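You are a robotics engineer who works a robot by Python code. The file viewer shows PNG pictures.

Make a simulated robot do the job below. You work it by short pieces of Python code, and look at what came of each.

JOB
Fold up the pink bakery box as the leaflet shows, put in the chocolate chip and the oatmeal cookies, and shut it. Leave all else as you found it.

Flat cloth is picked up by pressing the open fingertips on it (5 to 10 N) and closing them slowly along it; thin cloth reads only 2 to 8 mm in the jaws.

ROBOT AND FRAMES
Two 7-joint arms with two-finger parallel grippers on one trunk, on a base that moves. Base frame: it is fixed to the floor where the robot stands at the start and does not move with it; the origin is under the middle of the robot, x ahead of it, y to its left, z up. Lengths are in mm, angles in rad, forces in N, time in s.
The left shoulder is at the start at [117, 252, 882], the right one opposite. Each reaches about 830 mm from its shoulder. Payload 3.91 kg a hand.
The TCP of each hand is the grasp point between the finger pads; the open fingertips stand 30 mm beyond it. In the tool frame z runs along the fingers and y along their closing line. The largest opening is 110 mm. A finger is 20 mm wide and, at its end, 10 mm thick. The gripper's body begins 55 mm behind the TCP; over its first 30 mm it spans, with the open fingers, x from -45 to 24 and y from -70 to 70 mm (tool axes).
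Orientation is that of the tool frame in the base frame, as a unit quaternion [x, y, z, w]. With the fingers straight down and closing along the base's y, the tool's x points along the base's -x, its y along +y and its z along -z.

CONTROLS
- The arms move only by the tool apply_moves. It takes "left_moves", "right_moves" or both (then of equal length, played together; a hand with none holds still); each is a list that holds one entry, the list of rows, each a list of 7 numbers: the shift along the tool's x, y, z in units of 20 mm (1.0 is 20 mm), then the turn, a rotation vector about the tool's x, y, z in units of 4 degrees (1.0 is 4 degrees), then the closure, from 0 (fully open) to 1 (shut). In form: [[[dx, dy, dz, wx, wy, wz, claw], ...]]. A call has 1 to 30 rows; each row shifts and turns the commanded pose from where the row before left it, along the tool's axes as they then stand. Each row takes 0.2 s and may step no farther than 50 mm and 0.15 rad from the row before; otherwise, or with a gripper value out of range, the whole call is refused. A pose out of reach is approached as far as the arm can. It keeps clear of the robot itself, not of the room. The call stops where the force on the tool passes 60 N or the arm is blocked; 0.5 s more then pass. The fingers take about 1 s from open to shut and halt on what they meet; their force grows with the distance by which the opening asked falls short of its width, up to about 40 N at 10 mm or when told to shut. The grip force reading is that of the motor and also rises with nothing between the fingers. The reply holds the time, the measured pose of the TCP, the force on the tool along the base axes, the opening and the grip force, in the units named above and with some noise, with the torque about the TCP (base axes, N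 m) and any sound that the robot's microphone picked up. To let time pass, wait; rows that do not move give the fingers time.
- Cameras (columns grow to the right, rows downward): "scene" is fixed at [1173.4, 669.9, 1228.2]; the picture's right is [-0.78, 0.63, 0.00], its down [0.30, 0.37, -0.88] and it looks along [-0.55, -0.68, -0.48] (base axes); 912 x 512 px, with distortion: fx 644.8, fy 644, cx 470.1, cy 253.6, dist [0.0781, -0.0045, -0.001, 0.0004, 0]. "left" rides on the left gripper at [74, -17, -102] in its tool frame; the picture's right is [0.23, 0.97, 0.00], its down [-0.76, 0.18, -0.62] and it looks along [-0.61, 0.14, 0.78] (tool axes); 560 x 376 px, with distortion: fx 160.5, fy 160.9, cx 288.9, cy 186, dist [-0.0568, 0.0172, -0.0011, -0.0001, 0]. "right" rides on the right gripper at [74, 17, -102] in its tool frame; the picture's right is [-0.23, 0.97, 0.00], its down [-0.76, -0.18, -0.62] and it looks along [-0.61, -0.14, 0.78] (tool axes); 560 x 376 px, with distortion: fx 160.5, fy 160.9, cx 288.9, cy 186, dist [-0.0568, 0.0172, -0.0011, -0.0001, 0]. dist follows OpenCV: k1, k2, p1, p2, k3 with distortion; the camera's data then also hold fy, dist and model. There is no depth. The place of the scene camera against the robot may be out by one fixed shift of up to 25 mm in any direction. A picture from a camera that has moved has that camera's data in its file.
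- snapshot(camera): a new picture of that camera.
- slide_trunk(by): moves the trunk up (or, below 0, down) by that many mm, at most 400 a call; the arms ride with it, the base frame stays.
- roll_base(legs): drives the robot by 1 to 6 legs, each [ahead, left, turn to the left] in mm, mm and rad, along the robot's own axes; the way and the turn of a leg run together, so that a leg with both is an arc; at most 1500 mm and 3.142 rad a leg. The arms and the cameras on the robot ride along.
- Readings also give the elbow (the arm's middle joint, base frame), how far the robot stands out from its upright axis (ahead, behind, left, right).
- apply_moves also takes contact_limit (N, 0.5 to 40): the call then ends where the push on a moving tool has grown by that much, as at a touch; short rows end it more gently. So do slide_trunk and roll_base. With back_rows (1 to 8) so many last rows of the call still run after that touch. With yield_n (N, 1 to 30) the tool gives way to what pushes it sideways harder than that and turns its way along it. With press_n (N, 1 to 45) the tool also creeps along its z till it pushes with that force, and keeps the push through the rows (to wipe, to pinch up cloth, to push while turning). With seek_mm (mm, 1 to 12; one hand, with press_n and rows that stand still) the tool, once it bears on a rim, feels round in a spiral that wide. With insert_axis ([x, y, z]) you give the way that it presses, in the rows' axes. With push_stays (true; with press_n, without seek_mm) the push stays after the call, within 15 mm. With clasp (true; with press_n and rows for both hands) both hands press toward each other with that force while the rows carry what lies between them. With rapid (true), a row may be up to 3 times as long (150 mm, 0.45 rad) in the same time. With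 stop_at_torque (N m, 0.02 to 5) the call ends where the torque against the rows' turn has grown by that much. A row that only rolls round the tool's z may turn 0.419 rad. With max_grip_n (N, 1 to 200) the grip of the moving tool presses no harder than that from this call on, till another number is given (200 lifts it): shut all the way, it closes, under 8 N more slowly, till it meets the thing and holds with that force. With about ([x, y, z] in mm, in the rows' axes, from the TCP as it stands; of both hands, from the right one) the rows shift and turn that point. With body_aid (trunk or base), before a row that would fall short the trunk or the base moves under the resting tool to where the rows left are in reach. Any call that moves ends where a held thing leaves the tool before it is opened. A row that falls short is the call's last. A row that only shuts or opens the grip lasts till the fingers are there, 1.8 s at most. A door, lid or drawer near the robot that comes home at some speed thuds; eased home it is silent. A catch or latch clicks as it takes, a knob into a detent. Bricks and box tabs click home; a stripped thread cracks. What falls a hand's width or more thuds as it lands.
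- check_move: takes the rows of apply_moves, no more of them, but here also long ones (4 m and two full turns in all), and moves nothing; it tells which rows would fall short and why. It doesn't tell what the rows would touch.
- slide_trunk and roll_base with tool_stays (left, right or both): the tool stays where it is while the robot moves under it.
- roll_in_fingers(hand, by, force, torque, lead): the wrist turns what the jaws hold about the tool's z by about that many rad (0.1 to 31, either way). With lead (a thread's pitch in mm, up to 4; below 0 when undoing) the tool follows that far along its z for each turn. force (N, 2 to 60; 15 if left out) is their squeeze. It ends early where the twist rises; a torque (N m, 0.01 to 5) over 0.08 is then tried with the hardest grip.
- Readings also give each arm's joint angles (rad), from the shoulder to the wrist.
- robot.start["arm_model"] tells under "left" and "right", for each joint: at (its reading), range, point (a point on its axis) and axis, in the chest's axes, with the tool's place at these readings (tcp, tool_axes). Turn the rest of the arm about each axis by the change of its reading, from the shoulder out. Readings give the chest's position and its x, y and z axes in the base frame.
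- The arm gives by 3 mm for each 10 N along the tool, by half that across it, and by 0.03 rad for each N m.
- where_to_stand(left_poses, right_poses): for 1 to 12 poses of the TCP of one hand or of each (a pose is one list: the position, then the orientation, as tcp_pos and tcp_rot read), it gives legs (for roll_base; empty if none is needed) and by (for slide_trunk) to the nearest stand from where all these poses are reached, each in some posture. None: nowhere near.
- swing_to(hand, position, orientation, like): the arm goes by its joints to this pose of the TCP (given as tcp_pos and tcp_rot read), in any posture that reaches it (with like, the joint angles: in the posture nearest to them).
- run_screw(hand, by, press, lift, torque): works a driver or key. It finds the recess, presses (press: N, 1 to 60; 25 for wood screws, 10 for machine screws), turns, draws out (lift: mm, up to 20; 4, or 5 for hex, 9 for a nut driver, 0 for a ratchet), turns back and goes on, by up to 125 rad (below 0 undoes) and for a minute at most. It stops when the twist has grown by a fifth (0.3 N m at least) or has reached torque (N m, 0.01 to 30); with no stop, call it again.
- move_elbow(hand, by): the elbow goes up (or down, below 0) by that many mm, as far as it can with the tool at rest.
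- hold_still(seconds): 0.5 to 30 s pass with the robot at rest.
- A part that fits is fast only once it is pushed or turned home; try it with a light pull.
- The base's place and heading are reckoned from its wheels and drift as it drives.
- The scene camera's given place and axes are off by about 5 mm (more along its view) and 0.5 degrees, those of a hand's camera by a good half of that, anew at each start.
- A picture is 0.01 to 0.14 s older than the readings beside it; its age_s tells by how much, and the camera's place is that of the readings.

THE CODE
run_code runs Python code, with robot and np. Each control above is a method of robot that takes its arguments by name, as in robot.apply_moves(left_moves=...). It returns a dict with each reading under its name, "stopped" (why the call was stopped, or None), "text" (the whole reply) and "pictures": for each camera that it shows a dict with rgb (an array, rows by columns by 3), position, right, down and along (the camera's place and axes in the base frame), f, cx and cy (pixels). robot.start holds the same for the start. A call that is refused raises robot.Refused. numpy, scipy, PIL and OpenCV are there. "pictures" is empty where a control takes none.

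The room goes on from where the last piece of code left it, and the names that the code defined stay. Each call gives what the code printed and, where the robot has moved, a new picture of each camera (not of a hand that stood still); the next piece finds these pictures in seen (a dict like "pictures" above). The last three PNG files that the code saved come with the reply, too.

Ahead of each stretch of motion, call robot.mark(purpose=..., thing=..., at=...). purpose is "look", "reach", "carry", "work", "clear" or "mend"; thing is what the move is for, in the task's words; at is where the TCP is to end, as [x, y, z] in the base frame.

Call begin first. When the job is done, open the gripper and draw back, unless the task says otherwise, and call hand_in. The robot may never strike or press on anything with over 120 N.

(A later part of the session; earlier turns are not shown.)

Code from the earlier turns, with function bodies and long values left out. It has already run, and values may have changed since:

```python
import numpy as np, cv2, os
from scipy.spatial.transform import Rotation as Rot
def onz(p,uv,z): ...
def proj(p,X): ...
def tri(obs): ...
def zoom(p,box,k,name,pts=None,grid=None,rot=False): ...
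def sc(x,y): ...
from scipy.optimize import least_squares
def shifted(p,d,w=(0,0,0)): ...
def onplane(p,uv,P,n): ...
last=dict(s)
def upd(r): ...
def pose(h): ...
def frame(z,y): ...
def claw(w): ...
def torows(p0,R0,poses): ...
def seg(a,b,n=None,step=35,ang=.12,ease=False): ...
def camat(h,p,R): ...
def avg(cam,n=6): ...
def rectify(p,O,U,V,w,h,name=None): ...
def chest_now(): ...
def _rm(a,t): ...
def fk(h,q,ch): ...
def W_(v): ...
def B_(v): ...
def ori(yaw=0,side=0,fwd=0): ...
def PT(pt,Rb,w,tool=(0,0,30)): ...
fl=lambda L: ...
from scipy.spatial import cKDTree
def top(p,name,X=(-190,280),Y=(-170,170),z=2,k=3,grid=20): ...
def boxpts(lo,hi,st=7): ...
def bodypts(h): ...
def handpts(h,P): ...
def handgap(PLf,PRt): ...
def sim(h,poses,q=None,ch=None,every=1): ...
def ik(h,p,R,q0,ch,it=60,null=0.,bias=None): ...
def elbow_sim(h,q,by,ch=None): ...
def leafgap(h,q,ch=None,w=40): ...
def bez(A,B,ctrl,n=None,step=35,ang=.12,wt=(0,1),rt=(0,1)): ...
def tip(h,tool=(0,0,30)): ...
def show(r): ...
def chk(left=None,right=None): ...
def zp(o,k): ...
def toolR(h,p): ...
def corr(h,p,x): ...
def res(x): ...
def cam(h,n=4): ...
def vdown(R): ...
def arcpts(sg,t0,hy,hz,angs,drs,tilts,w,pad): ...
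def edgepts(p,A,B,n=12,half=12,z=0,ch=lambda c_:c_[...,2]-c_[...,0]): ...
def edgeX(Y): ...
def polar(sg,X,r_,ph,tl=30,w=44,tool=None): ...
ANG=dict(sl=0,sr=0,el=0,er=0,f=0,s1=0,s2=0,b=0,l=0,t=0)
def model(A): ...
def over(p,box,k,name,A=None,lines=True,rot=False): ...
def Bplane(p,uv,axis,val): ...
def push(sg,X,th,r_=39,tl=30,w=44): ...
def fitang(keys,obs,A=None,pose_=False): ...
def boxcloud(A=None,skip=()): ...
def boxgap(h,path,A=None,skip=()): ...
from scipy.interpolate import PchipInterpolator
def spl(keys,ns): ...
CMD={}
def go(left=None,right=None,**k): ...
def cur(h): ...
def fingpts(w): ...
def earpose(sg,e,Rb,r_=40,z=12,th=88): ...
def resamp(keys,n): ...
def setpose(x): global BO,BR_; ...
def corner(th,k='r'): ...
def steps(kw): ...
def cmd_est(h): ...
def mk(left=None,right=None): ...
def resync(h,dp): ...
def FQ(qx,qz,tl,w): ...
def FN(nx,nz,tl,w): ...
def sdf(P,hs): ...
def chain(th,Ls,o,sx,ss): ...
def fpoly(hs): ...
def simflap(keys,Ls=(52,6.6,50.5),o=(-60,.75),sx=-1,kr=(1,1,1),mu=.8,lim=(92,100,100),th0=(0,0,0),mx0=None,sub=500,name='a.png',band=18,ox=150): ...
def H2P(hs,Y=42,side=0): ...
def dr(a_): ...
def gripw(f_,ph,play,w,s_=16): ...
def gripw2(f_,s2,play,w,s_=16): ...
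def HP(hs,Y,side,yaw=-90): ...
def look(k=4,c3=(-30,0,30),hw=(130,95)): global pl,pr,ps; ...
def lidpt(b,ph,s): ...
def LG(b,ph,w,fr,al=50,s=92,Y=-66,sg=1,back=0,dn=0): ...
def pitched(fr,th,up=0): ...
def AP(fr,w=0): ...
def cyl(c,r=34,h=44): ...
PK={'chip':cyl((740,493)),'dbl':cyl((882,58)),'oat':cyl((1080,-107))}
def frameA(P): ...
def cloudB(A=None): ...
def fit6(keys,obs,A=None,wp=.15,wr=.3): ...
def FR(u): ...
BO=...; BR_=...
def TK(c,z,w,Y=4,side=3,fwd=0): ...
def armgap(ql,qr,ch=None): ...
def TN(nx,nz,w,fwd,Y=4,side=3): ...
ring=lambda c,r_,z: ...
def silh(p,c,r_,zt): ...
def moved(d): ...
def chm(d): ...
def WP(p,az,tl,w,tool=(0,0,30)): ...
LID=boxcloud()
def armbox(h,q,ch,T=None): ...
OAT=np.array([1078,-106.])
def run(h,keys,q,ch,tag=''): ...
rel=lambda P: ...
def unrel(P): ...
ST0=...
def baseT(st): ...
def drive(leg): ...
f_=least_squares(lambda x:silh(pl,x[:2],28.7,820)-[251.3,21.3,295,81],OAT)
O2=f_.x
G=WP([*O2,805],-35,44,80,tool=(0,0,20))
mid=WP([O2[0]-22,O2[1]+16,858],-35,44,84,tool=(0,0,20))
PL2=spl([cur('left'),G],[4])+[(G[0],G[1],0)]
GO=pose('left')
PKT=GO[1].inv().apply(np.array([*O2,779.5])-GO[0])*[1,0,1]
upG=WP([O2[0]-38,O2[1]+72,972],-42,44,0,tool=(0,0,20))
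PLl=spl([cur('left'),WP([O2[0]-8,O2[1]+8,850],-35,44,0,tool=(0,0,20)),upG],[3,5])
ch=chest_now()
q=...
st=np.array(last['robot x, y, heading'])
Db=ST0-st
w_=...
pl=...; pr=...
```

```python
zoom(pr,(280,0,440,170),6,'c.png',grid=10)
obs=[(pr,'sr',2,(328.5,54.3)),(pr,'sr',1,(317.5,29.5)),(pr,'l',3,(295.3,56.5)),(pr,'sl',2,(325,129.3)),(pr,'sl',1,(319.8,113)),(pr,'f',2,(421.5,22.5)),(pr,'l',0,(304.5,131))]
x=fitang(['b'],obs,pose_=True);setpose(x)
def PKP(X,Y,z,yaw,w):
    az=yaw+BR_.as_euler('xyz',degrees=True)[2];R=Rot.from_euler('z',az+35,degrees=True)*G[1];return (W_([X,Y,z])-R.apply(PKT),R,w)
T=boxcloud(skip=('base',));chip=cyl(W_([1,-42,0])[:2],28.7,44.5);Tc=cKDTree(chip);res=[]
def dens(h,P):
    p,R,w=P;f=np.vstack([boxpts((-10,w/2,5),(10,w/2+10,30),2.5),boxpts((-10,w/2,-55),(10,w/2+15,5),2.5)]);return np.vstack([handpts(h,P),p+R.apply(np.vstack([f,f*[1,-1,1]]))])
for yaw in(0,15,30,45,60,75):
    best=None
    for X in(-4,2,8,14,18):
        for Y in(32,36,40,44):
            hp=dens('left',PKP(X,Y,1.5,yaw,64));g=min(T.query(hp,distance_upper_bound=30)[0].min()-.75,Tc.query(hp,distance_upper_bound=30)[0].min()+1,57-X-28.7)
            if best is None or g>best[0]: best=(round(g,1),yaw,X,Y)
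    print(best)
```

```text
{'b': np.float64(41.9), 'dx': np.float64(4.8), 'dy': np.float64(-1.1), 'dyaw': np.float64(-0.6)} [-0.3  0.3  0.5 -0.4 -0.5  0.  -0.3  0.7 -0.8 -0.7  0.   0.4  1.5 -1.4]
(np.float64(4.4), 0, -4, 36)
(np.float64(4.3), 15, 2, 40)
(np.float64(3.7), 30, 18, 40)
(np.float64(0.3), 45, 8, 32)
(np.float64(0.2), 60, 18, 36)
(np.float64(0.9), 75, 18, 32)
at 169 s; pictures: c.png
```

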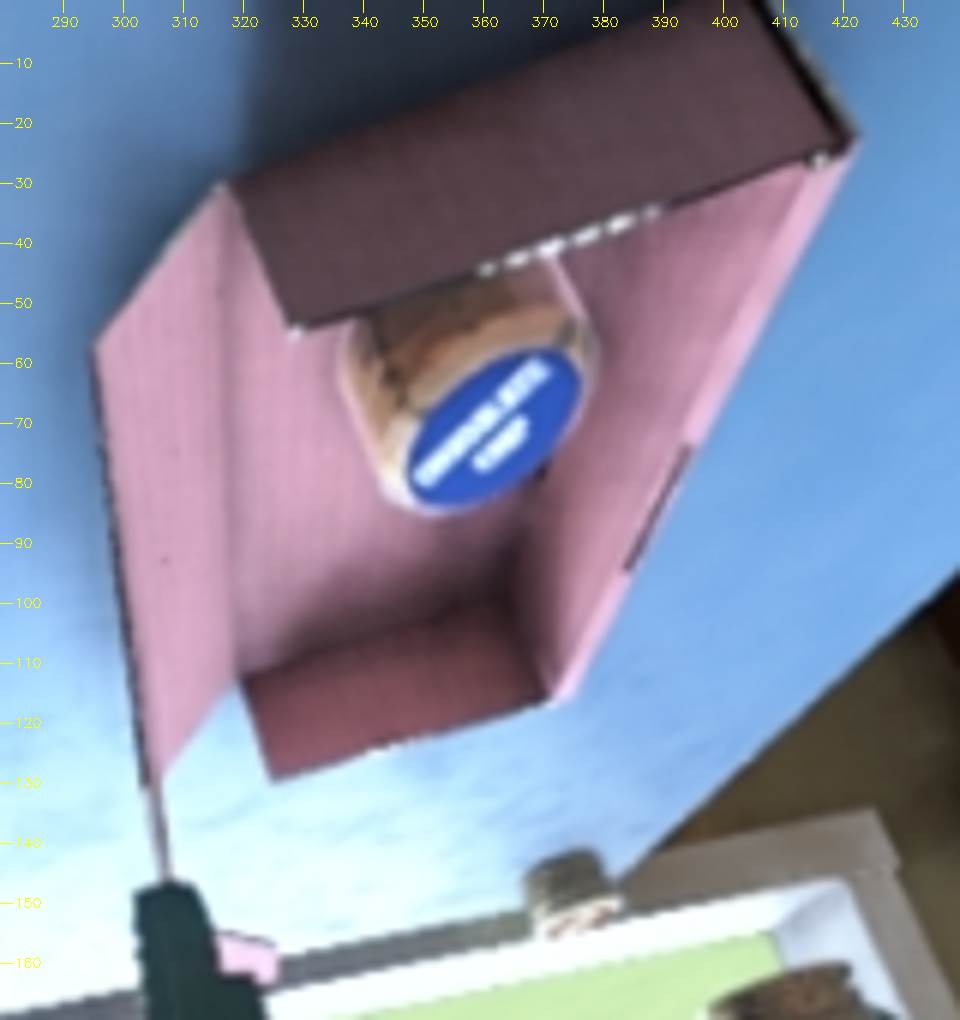

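```python
YW=24
PLl=spl([cur('left'),PKP(-45,95,118,48,0),PKP(10,40,64,YW,0)],[6,5])
print(boxgap('left',[(p,R,57) for p,R,w in PLl]),steps(mk(PLl)),min(int(handgap(a,cur('right'))) for a in PLl));sim('left',PLl+[PKP(10,40,1.5,YW,0)],every=4)
if chk(left=PLl):
    robot.mark(purpose='carry',thing='oatmeal cookies',at=[float(v) for v in PKP(10,40,1.5,YW,0)[0]])
    r=go(left=PLl)
    ps=cam('scene');pl=cam('left');pr=cam('right');over(pl,(150,0,450,220),4,'b.png');over(pr,(270,0,470,200),5,'c.png')
```

```text
[133, 118, 106, 96, 87, 79, 69, 58, 47, 36, 28] {'left_moves': (22, np.float64(0.091))} 125
  left 0 [ 2.51  0.54 -2.09  1.49  1.39 -0.69  0.82] 0.0 elbow [ 534.  609. 1183.] leaf [609. 436. 372.]
  left 4 [ 2.45  0.58 -2.05  1.62  1.49 -0.56  0.51] 0.0 elbow [ 534.  618. 1166.] leaf [610. 421. 325.]
  left 8 [ 2.32  0.58 -1.97  1.65  1.71 -0.5   0.03] 0.0 elbow [ 543.  618. 1131.] leaf [606. 406. 303.]
  left 11 [ 2.11  0.54 -1.95  1.58  1.77 -0.44 -0.28] 0.0 elbow [ 554.  608. 1071.] leaf [595. 398. 302.]
every row is in reach
clock: 172.0 | left_force: [0.2, -0.7, -0.8] | left_gripper_width: 56.8 | left_grasp_force: 10.9 | right_force: [-0.2, 0.3, -0.1] | right_gripper_width: 26.2 | right_grasp_force: 0.1 | left joints allow a turn about the tool's z of: [2.793, -3.84]
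   tips L [16.37 40.61 83.45] R [ 134.25 -122.56  195.16]
   err left [-0.9  -2.6   0.04] [ 0.18 -0.01 -0.22]
at 172 s; pictures: scene, left, b.png, c.png
```

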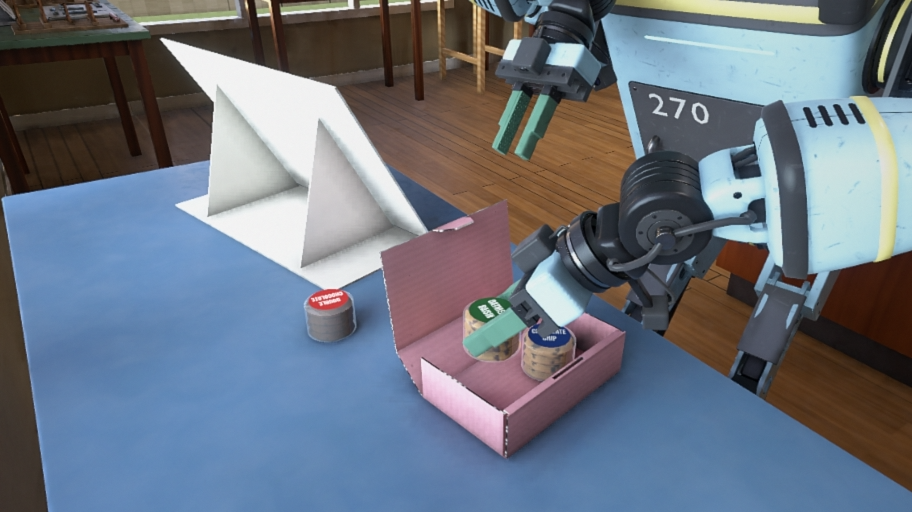

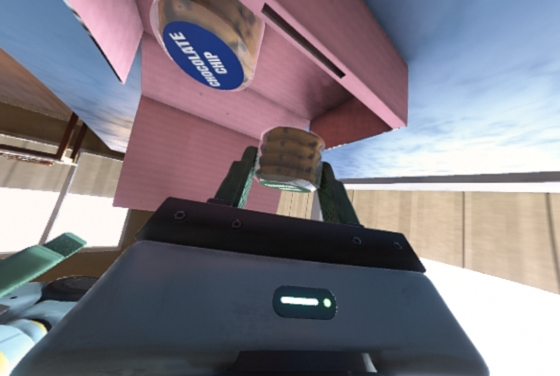

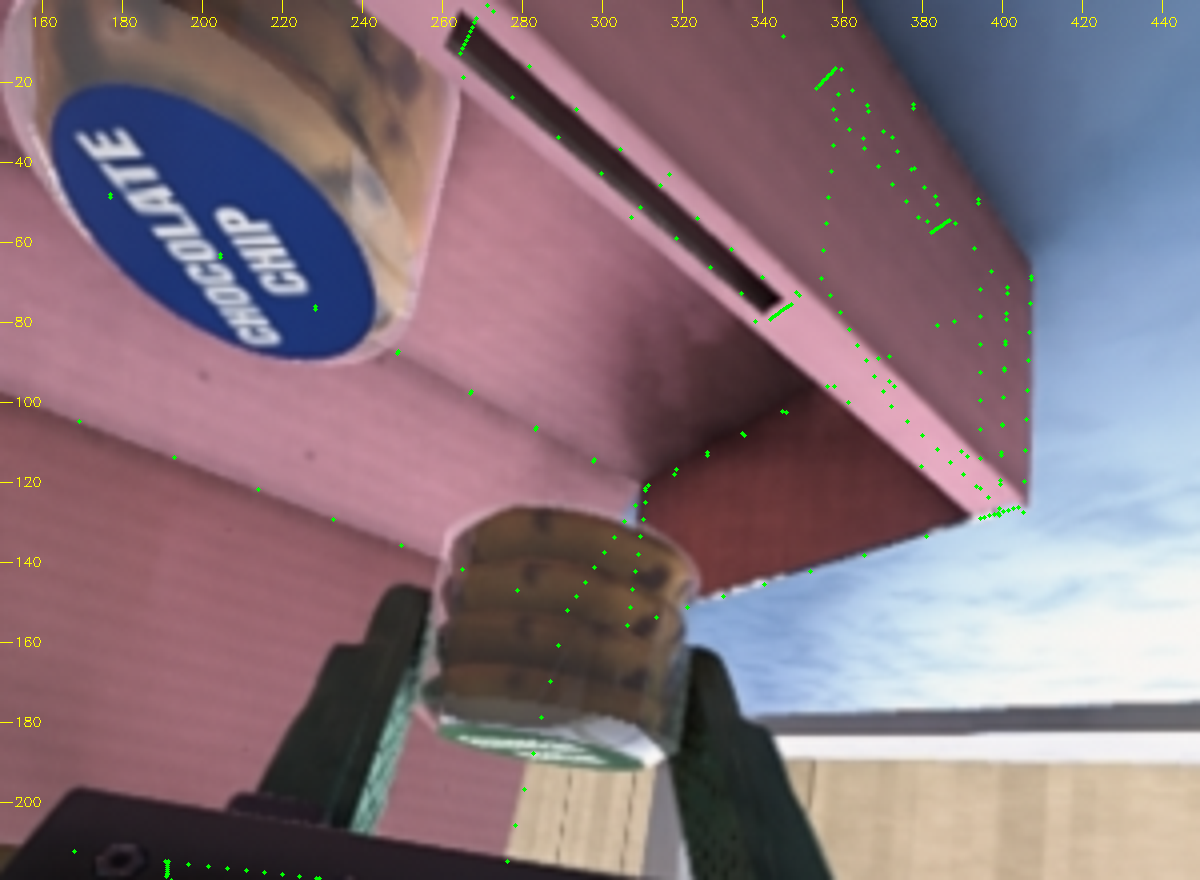

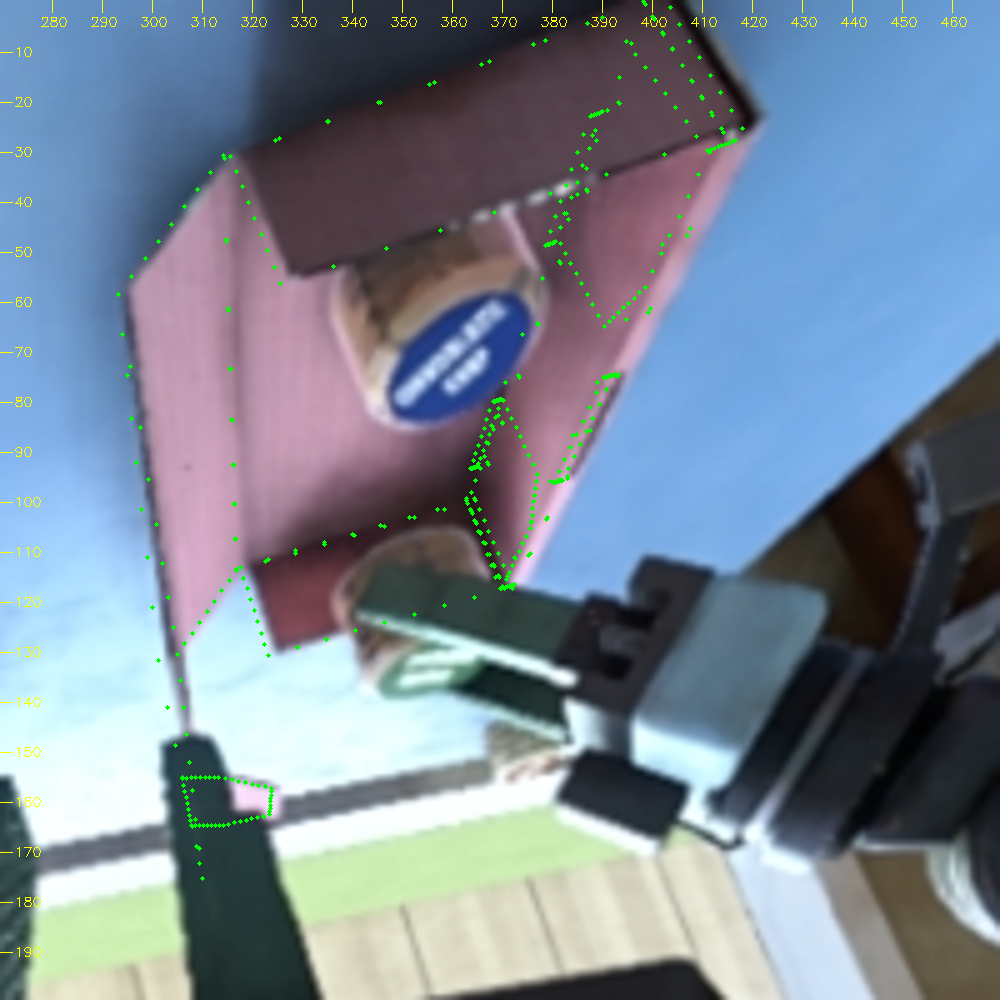

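```python
pl=cam('left',8);PLslot=pl
for n_,uv in[('slot near-front',(265,2.5)),('slot near-rear',(260.3,10.5)),('slot far-front',(345,74)),('slot far-rear',(340,78)),('outer edge',(276,2)),('outer edge',(360,77)),('outer corner',(406,125.5)),('inner edge',(240,0)),('inner edge',(330,75.5)),('inner corner',(393,128))]: print(n_,Bplane(pl,uv,2,53.5))
zoom(pl,(235,0,365,95),9,'d.png',grid=10)
PLl=spl([cur('left'),PKP(10,40,25,YW,0),PKP(10,40,1.0,YW,0)],[2,3])
robot.mark(purpose='carry',thing='oatmeal cookies',at=[float(v) for v in PLl[-1][0]])
r=go(left=PLl)
ps=cam('scene');pl=cam('left');pr=cam('right');zoom(pr,(270,0,470,200),5,'c.png')
```

```text
slot near-front [-58.55 -24.55  53.5 ]
slot near-rear [-55.18 -24.98  53.5 ]
slot far-front [-58.76  21.02  53.5 ]
slot far-rear [-55.41  21.22  53.5 ]
outer edge [-61.28 -21.41  53.5 ]
outer edge [-62.86  27.87  53.5 ]
outer corner [-61.86  86.94  53.5 ]
inner edge [-53.17 -32.27  53.5 ]
inner edge [-52.86  16.28  53.5 ]
inner corner [-53.84  85.01  53.5 ]
clock: 173.4 | left_force: [0.3, 0.4, 1.1] | left_gripper_width: 56.8 | left_grasp_force: 10.5 | right_force: [-0.5, -0.1, 0.0] | right_gripper_width: 26.2 | right_grasp_force: 0.1 | left joints allow a turn about the tool's z of: [2.618, -4.014]
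   tips L [16.55 40.93 22.11] R [ 134.25 -122.56  195.16]
   err left [-0.78 -2.31  1.64] [ 0.18 -0.19 -0.14]
at 173 s; pictures: scene, left, d.png, c.png
```

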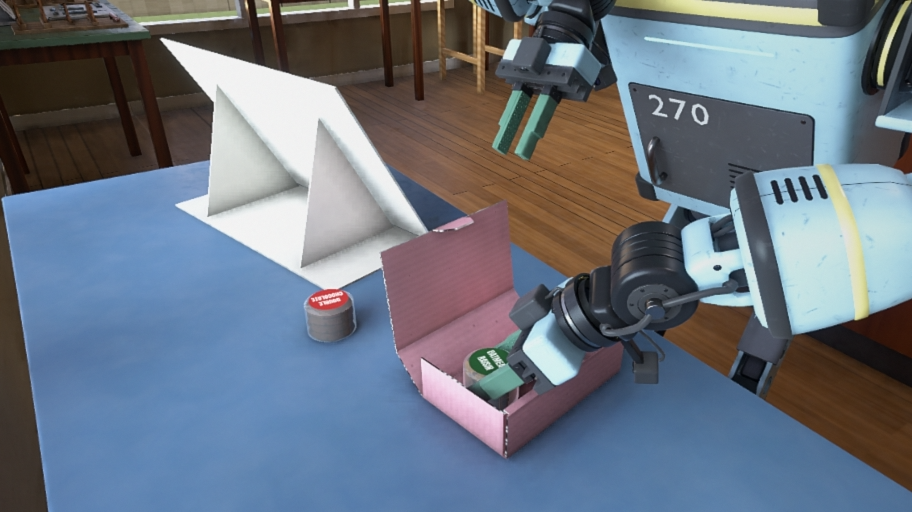

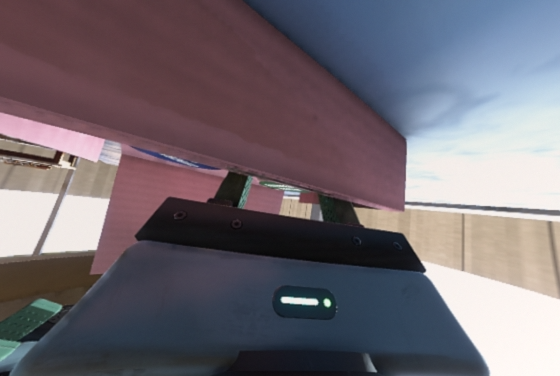

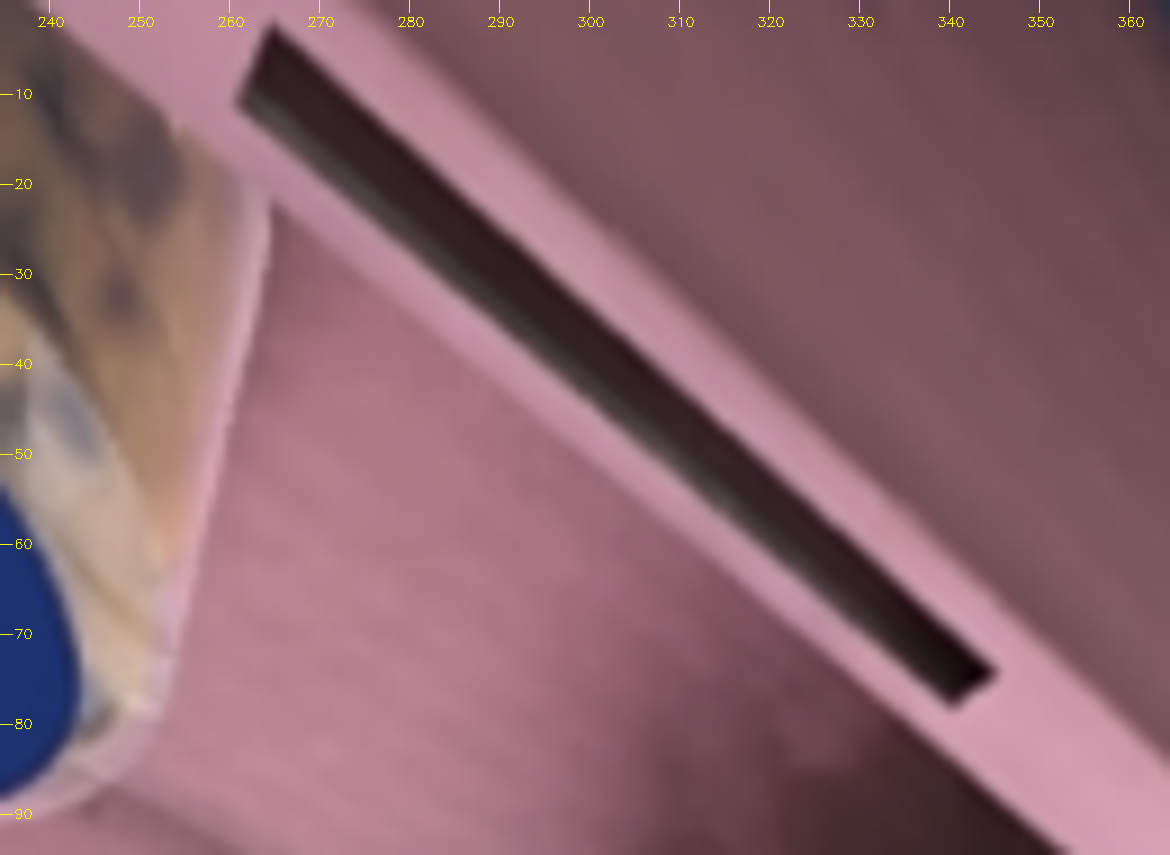

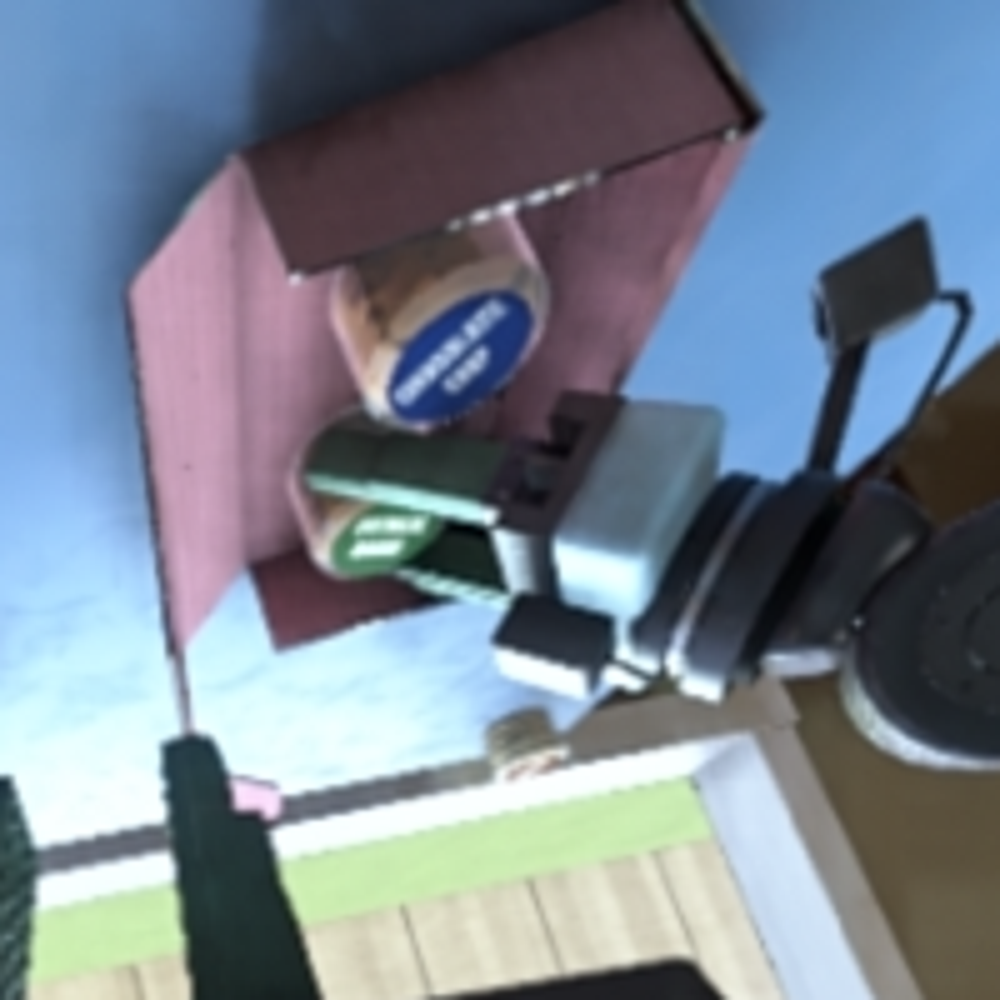

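```python
setpose([-.3,-1.8,.2]);FB=(BO,BR_);ANG.update(b=42.5,l=40)
resync('left',[-.5,-1.5,.5])
def LL(b,ph,w,back=0,dn=0,fr=None): return LG(b,ph,w,fr or FB,20,s=100,Y=52,sg=-1,back=back,dn=dn)
c_=cur('left');P0=[(c_[0],c_[1],64)]
pre=LL(42.5,82.5,26,back=34)
Rm=Rot.from_rotvec((pre[1]*c_[1].inv()).as_rotvec()*.5)*c_[1]
PLl=spl([P0[0],(c_[0]+BR_.apply([-6,-2,48]),c_[1],66),(W_([35,42,160])-Rm.apply([0,0,30]),Rm,46),(pre[0]+BR_.apply([-14,0,14]),Rot.from_rotvec((pre[1]*c_[1].inv()).as_rotvec()*.9)*c_[1],28),pre],[3,7,5,2])
print(boxgap('left',P0+PLl),min(int(handgap(a,cur('right'))) for a in PLl),steps(mk(P0+PLl)))
q=sim('left',P0+PLl,every=5);print(armgap(q,last['right_joint angles']))
cl=[LL(b,ph,0) for b,ph in[(42.5,82.5),(52,100),(62,118),(72,136),(80,152),(83,165),(88,171)]];q=sim('left',cl,q);print(handpts('left',cl[-1])[:,2].min()-779.5)
if chk(left=P0+PLl+cl):
    robot.mark(purpose='reach',thing='lid of the pink bakery box',at=[float(v) for v in PLl[-1][0]])
    r=go(left=P0+PLl)
    ps=cam('scene');pl=cam('left');pr=cam('right');over(pl,(150,0,450,220),4,'b.png');over(pr,(270,0,470,200),5,'c.png')
```

```text
[5, 5, 9, 16, 28, 43, 53, 41, 32, 28, 25, 19, 14, 18, 24, 26, 24, 15] 27 {'left_moves': (20, np.float64(0.118))}
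  left 0 [ 2.11  0.54 -1.94  1.58  1.76 -0.45 -0.27] 0.0 elbow [ 552.  609. 1070.] leaf [596. 399. 296.]
  left 5 [ 2.3   0.56 -1.95  1.68  1.74 -0.54 -0.03] 0.0 elbow [ 545.  615. 1127.] leaf [606. 395. 282.]
  left 10 [ 2.6   0.31 -2.07  1.68  1.61 -0.81  0.81] 0.0 elbow [ 553.  539. 1220.] leaf [574. 322. 218.]
  left 15 [ 2.62 -0.1  -2.05  1.25  1.84 -1.19  1.12] 0.0 elbow [ 565.  403. 1229.] leaf [457. 206. 119.]
  left 17 [ 2.58 -0.2  -2.07  1.12  1.88 -1.28  1.17] 0.0 elbow [ 568.  371. 1213.] leaf [424. 174.  99.]
56.087231891812195
  left 0 [ 2.52 -0.21 -2.11  1.09  1.85 -1.23  1.17] 0.0 elbow [ 575.  370. 1194.] leaf [413. 161. 102.]
  left 1 [ 2.55  0.1  -2.07  1.41  1.81 -0.95  1.26] 0.0 elbow [ 574.  471. 1209.] leaf [504. 255. 170.]
  left 2 [ 2.48  0.39 -2.04  1.61  1.77 -0.67  1.25] 0.0 elbow [ 558.  563. 1184.] leaf [583. 344. 235.]
  left 3 [ 2.29  0.63 -1.93  1.68  1.87 -0.45  1.02] 0.0 elbow [ 532.  634. 1122.] leaf [611. 423. 302.]
  left 4 [ 1.93  0.78 -1.62  1.65  2.16 -0.4   0.56] 0.0 elbow [ 500.  669. 1033.] leaf [613. 478. 341.]
  left 5 [ 1.57  0.77 -1.28  1.56  2.42 -0.48  0.16] 0.0 elbow [472. 666. 955.] leaf [612. 504. 357.]
  left 6 [ 1.42  0.74 -1.13  1.5   2.53 -0.55  0.01] 0.0 elbow [459. 658. 924.] leaf [612. 514. 366.]
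3.9250945480827113
every row is in reach
clock: 178.3 | left_force: [0.1, 0.3, -0.5] | left_gripper_width: 24.8 | left_grasp_force: 0.0 | right_force: [0.0, 0.1, -0.1] | right_gripper_width: 26.2 | right_grasp_force: 0.1 | left joints allow a turn about the tool's z of: [4.189, -1.745]
   tips L [115.04  38.54 167.56] R [ 133.91 -121.42  195.26]
   err left [ 0.32 -1.87 -0.16] [ 0.06 -0.05 -0.14]
at 178 s; pictures: scene, left, b.png, c.png
```

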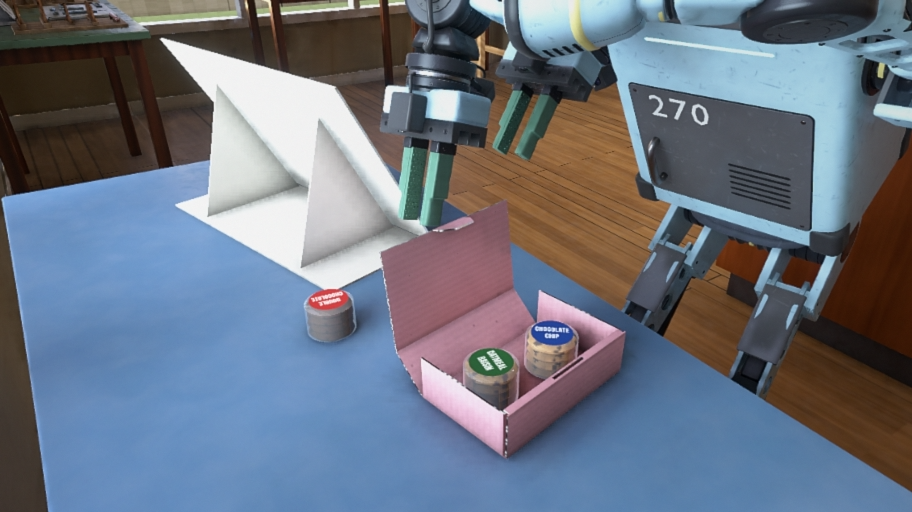

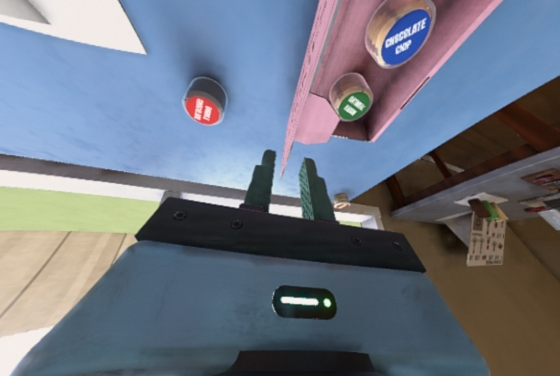

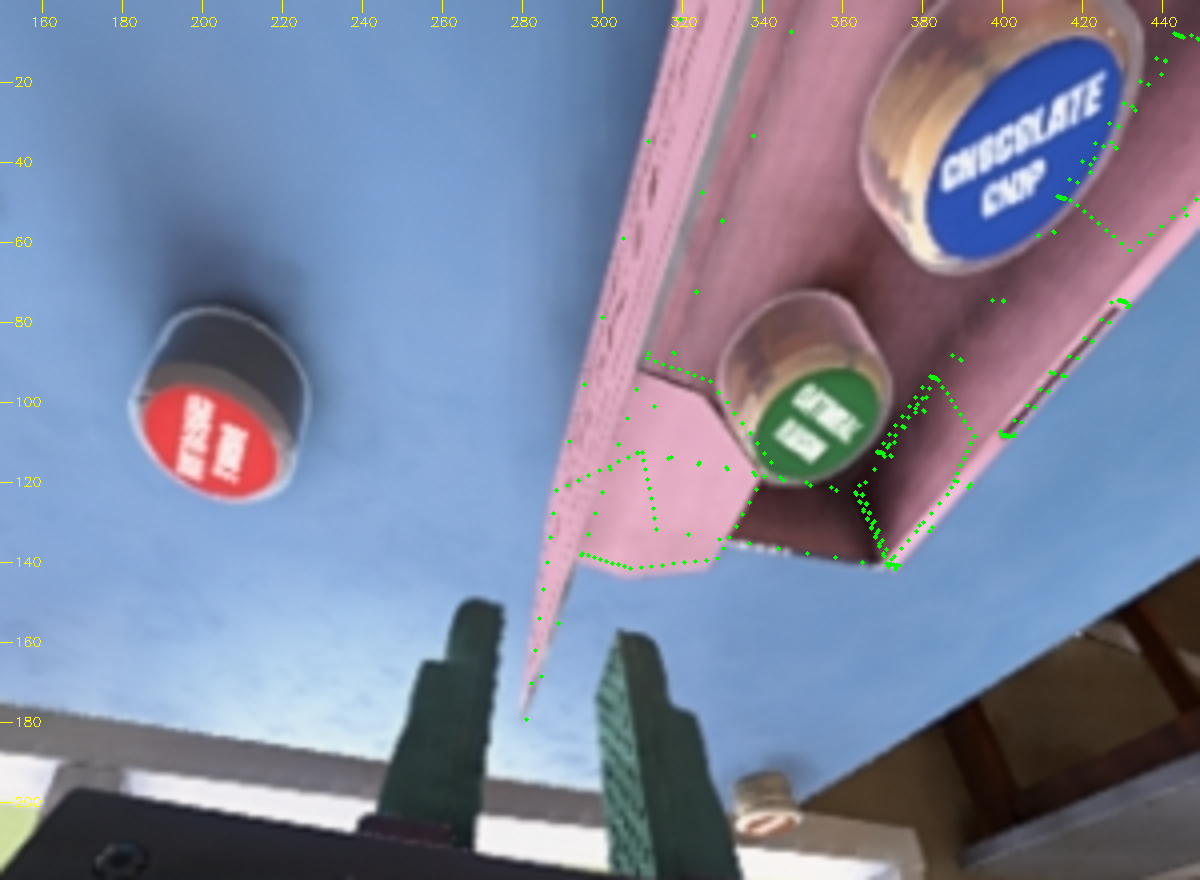

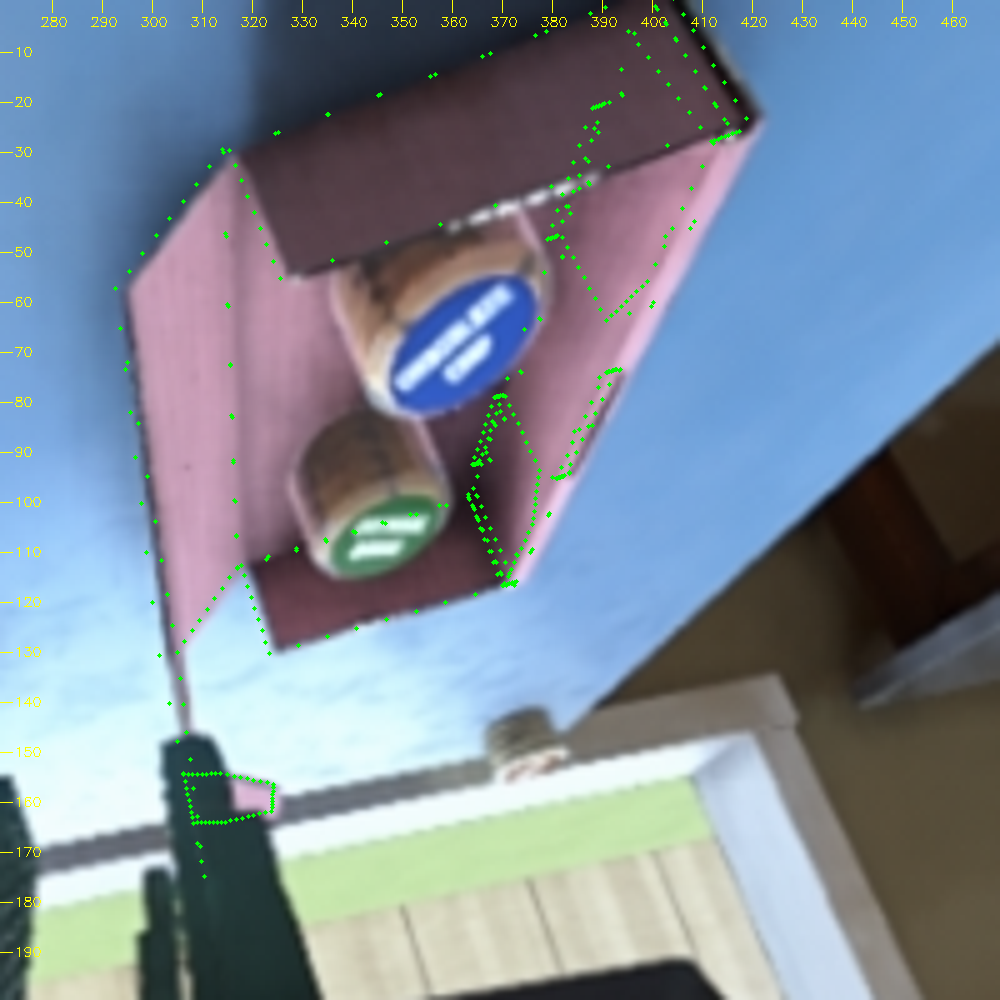

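```python
obs=[(pl,'l',1,(280.2,179.5)),(pl,'t',5,(309,91.5)),(pl,'t',0,(293.5,139.5)),(pl,'t',3,(339,118.5)),(pl,'t',2,(327.5,141)),(pl,'f',1,(373,141.5)),(pl,'tslot',0,(401,109)),(pl,'tslot',3,(430,76.5)),(pl,'l',0,(288,122))]
x=fitang(['b','l','t'],obs,pose_=True)
g=LL(42.5,82.5,8)
PLl=spl([cur('left'),LL(42.5,82.5,18,back=12),g],[2,2])+[(g[0],g[1],0)]
robot.mark(purpose='reach',thing='lid of the pink bakery box',at=[float(v) for v in g[0]])
r=go(left=PLl,max_grip_n=30);print(r['left_ft_torque'])
ps=cam('scene');pl=cam('left',8);pr=cam('right');over(pl,(250,40,470,220),5,'b.png');zoom(pl,(270,100,380,215),9,'c.png',grid=10)
```

```text
{'b': np.float64(41.1), 'l': np.float64(41.7), 't': np.float64(79.0), 'dx': np.float64(0.5), 'dy': np.float64(1.6), 'dyaw': np.float64(0.4)} [ 0.5  0.3 -0.3 -0.1  0.1 -0.6  0.7 -0.5 -0.8  0.5  0.   1.  -0.   0.3 -0.1 -0.4 -0.2  0.9]
clock: 180.0 | left_force: [1.4, -0.6, -0.6] | left_gripper_width: 0.9 | left_grasp_force: 40.5 | right_force: [0.0, -1.1, 0.0] | right_gripper_width: 26.2 | right_grasp_force: 0.0 | left joints allow a turn about the tool's z of: [4.189, -1.745]
   tips L [109.9   51.38 133.88] R [ 134.13 -121.23  195.16]
   err left [-0.65 -0.72 -2.19] [ 0.17 -0.06 -0.15]
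[-0.01, 0.08, 0.03]
at 180 s; pictures: scene, left, b.png, c.png
```

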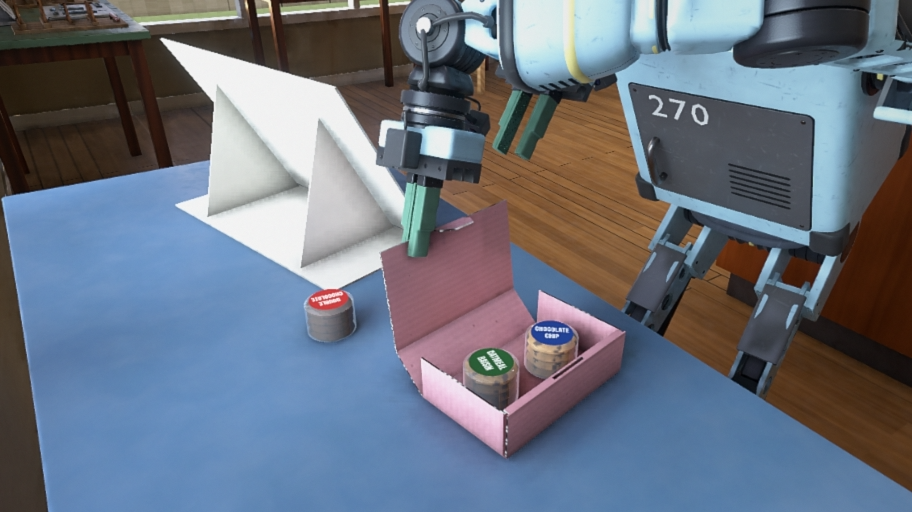

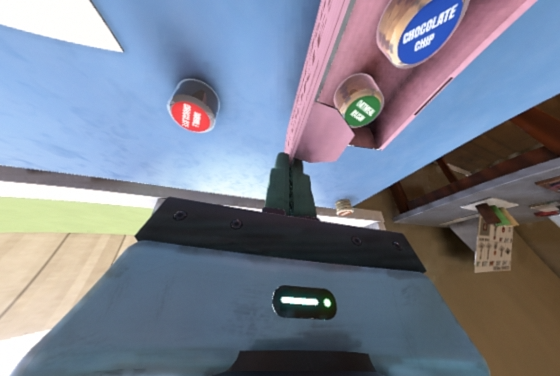

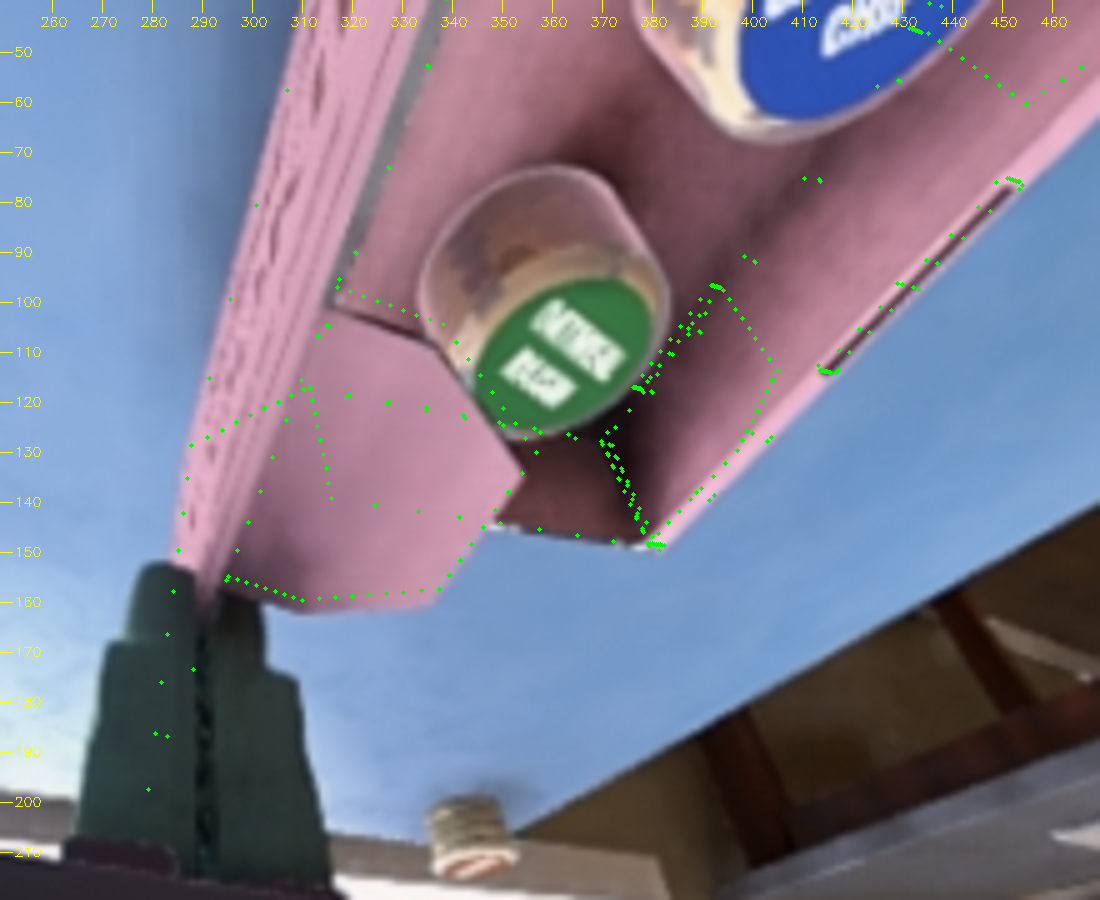

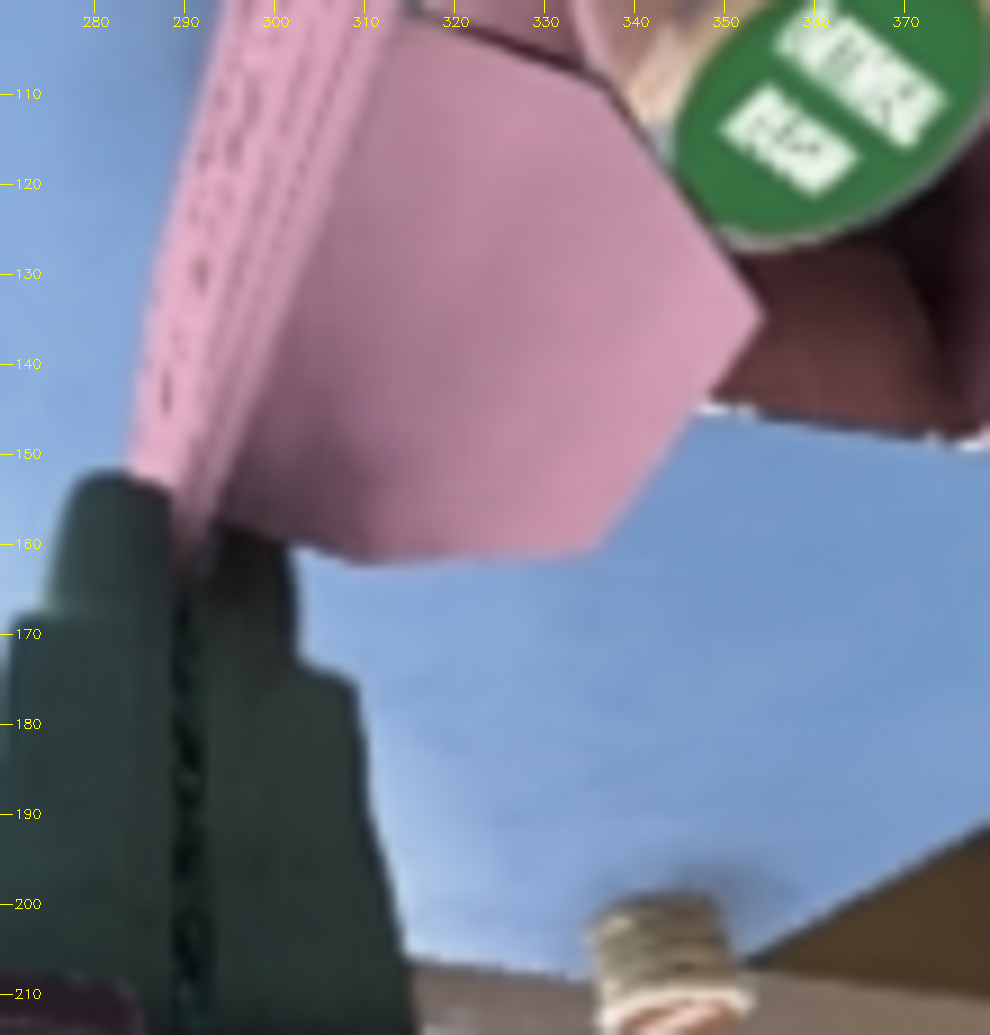

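```python
def intool(p,h='left'):
    "camera with tool-frame place (from its fixed mount), free of pose noise"
    P,R=pose(h);q=dict(p);q['position']=R.inv().apply(p['position']-P)
    for k in('right','down','along'): q[k]=R.inv().apply(p[k])
    return q
al=np.radians(20);dT=np.array([-np.sin(al),0,-np.cos(al)]);yT=np.array([-np.cos(al),0,np.sin(al)]);nT=np.array([0,1.,0])
ct=intool(pl);print(ct['position'])
def tabT(x):
    o=np.array([0,0,30.])+(114.2-x[0])*dT-x[1]*yT+x[3]*nT;t=np.radians(x[2]);d=np.cos(t)*dT+np.sin(t)*nT
    return np.array([o+22*yT,o+x[4]*d+x[5]*yT,o+28*d+x[6]*yT,o+28*d-x[6]*yT,o+x[4]*d-x[5]*yT,o-22*yT])
uv=np.array([(293.5,157),(310,162),(336,160.3),(354.3,134.7),(336.7,108.7),(314.5,100.5)])
f_=least_squares(lambda x:np.r_[(proj(ct,tabT(x))-uv).ravel(),x[3]*.7],[100,52,80,0,11.5,22,12.]);print(f_.x,f_.fun.round(1));TX=f_.x
obs=[(pl,'f',1,(382.5,149)),(pl,'tslot',0,(415.5,114.3)),(pl,'tslot',3,(451.5,77)),(pl,'l',0,(288,128.5))]
x=fitang(['b'],obs,pose_=True)
print('s by kinematics',np.linalg.norm(tip('left')[[0,2]]-lidpt(42,0,0)))
```

```text
[  73.62  -17.76 -100.83]
[96.9  49.69 80.98 -0.95 12.17 21.79 11.53] [ 0.3 -0.1 -0.5  0.1 -0.2 -0.1 -0.1 -0.1  0.2  0.3  0.4 -0.1 -0.7]
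{'b': np.float64(40.0), 'dx': np.float64(-0.2), 'dy': np.float64(1.5), 'dyaw': np.float64(0.7)} [-0.7  1.1 -0.1  0.3  1.1 -0.4 -0.7  0.8]
s by kinematics 98.08372000413455
at 180 s; pictures: none, as the robot has not moved
```

```python
setpose([0,1.6,.3]);FB=(BO,BR_);ANG['t']=81
def LL(b,ph,w,back=0,dn=0,d=(0,0,0)): return LG(b,ph,w,(FB[0]+FB[1].apply(np.array(d,float)),FB[1]),20,s=97.3,Y=50.2,sg=-1,back=back,dn=dn)
kk=PchipInterpolator([-1,0,5,10,15,18,19],[(42,82.5,2.5),(42,82.5,2.5),(56,100,1),(70,130,-.5),(79,153,-1),(81,160.5,-1),(81,160.5,-1)])(np.arange(1,19))
PLl=[LL(b,ph,0,d=(0,0,z)) for b,ph,z in kk]
p_,R_=pose('right');CMD['right']=(p_+[0,0,1],R_,26)
RO=ori(65,-22,0)
PRr=[cur('right')]*9+spl([cur('right'),PT([70,-105,185],ori(78,-30,-3),10),PT([5,-55,108],RO,0)],[4,6])
PLl+=[PLl[-1]];kk=np.vstack([kk,kk[-1]])
print([int(handgap(a,b)) for a,b in zip(PLl,PRr)]);print([boxgap('right',[p],dict(ANG,b=k[0],l=k[1]-k[0]))[0] for p,k in zip(PRr,kk)],steps(mk(PLl,PRr)))
ql=sim('left',PLl,every=9);qr=sim('right',PRr+[PT([-25,-45,58],RO,0)],every=9);print(armgap(ql,qr))
if chk(left=PLl,right=PRr):
    robot.mark(purpose='work',thing='lid of the pink bakery box',at=[float(v) for v in PLl[-1][0]])
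    r=go(left=PLl,right=PRr);print(r['left_ft_torque']);ANG.update(b=81,l=79.5)
    ps=cam('scene');pl=cam('left',8);pr=cam('right',8);over(pl,(270,60,440,220),6,'b.png');over(pr,(220,40,400,200),6,'c.png');zoom(ps,(400,270,680,470),4,'a.png',grid=20)
```

```text
[34, 34, 35, 37, 41, 51, 64, 78, 98, 101, 104, 106, 107, 104, 99, 91, 80, 63, 41]
[56, 55, 56, 60, 66, 75, 87, 100, 112, 109, 105, 102, 98, 93, 84, 74, 61, 44, 24] {'left_moves': (16, np.float64(0.115)), 'right_moves': (23, np.float64(0.065))}
  left 0 [ 2.38 -0.12 -1.86  1.11  1.58 -1.38  1.21] 0.0 elbow [ 590.  395. 1159.] leaf [418. 167. 107.]
  left 9 [ 2.15  0.61 -1.67  1.68  1.58 -0.72  1.2 ] 0.0 elbow [ 541.  626. 1088.] leaf [606. 398. 279.]
  left 18 [ 1.59  0.77 -1.26  1.61  2.16 -0.49  0.41] 0.0 elbow [476. 665. 960.] leaf [612. 493. 349.]
  right 0 [ 2.5   0.55 -1.67  2.42 -1.92  1.55 -1.2 ] 0.0 elbow [ 606. -188. 1192.] leaf [192. 184. 168.]
  right 9 [ 2.48  0.49 -1.65  2.35 -1.88  1.55 -1.17] 0.0 elbow [ 613. -171. 1191.] leaf [184. 176. 176.]
  right 18 [ 2.27  0.13 -1.7   1.75 -1.82  1.46 -1.05] 0.0 elbow [ 645.  -50. 1130.] leaf [109.  97. 227.]
  right 19 [ 2.18  0.03 -1.77  1.62 -1.9   1.39 -1.05] 0.0 elbow [ 645.  -16. 1099.] leaf [ 94.  93. 254.]
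110.46531351256422
every row is in reach
clock: 184.3 | left_force: [0.1, 0.1, 2.1] | left_gripper_width: 0.9 | left_grasp_force: 40.2 | right_force: [0.6, -0.3, 0.4] | right_gripper_width: 0.0 | right_grasp_force: 20.9 | left joints allow a turn about the tool's z of: [3.491, -2.967] | right joints allow a turn about the tool's z of: [4.363, -1.92]
   tips L [-26.38  51.08  86.65] R [  6.14 -55.1  105.6 ]
   err left [-1.22  1.12  1.32] [ 0.14 -0.51 -0.57]
   err right [ 1.09 -0.13 -2.42] [ 0.06 -0.07 -0.09]
[-0.24, 0.02, -0.07]
at 184 s; pictures: scene, right, left, b.png, c.png, a.png
```

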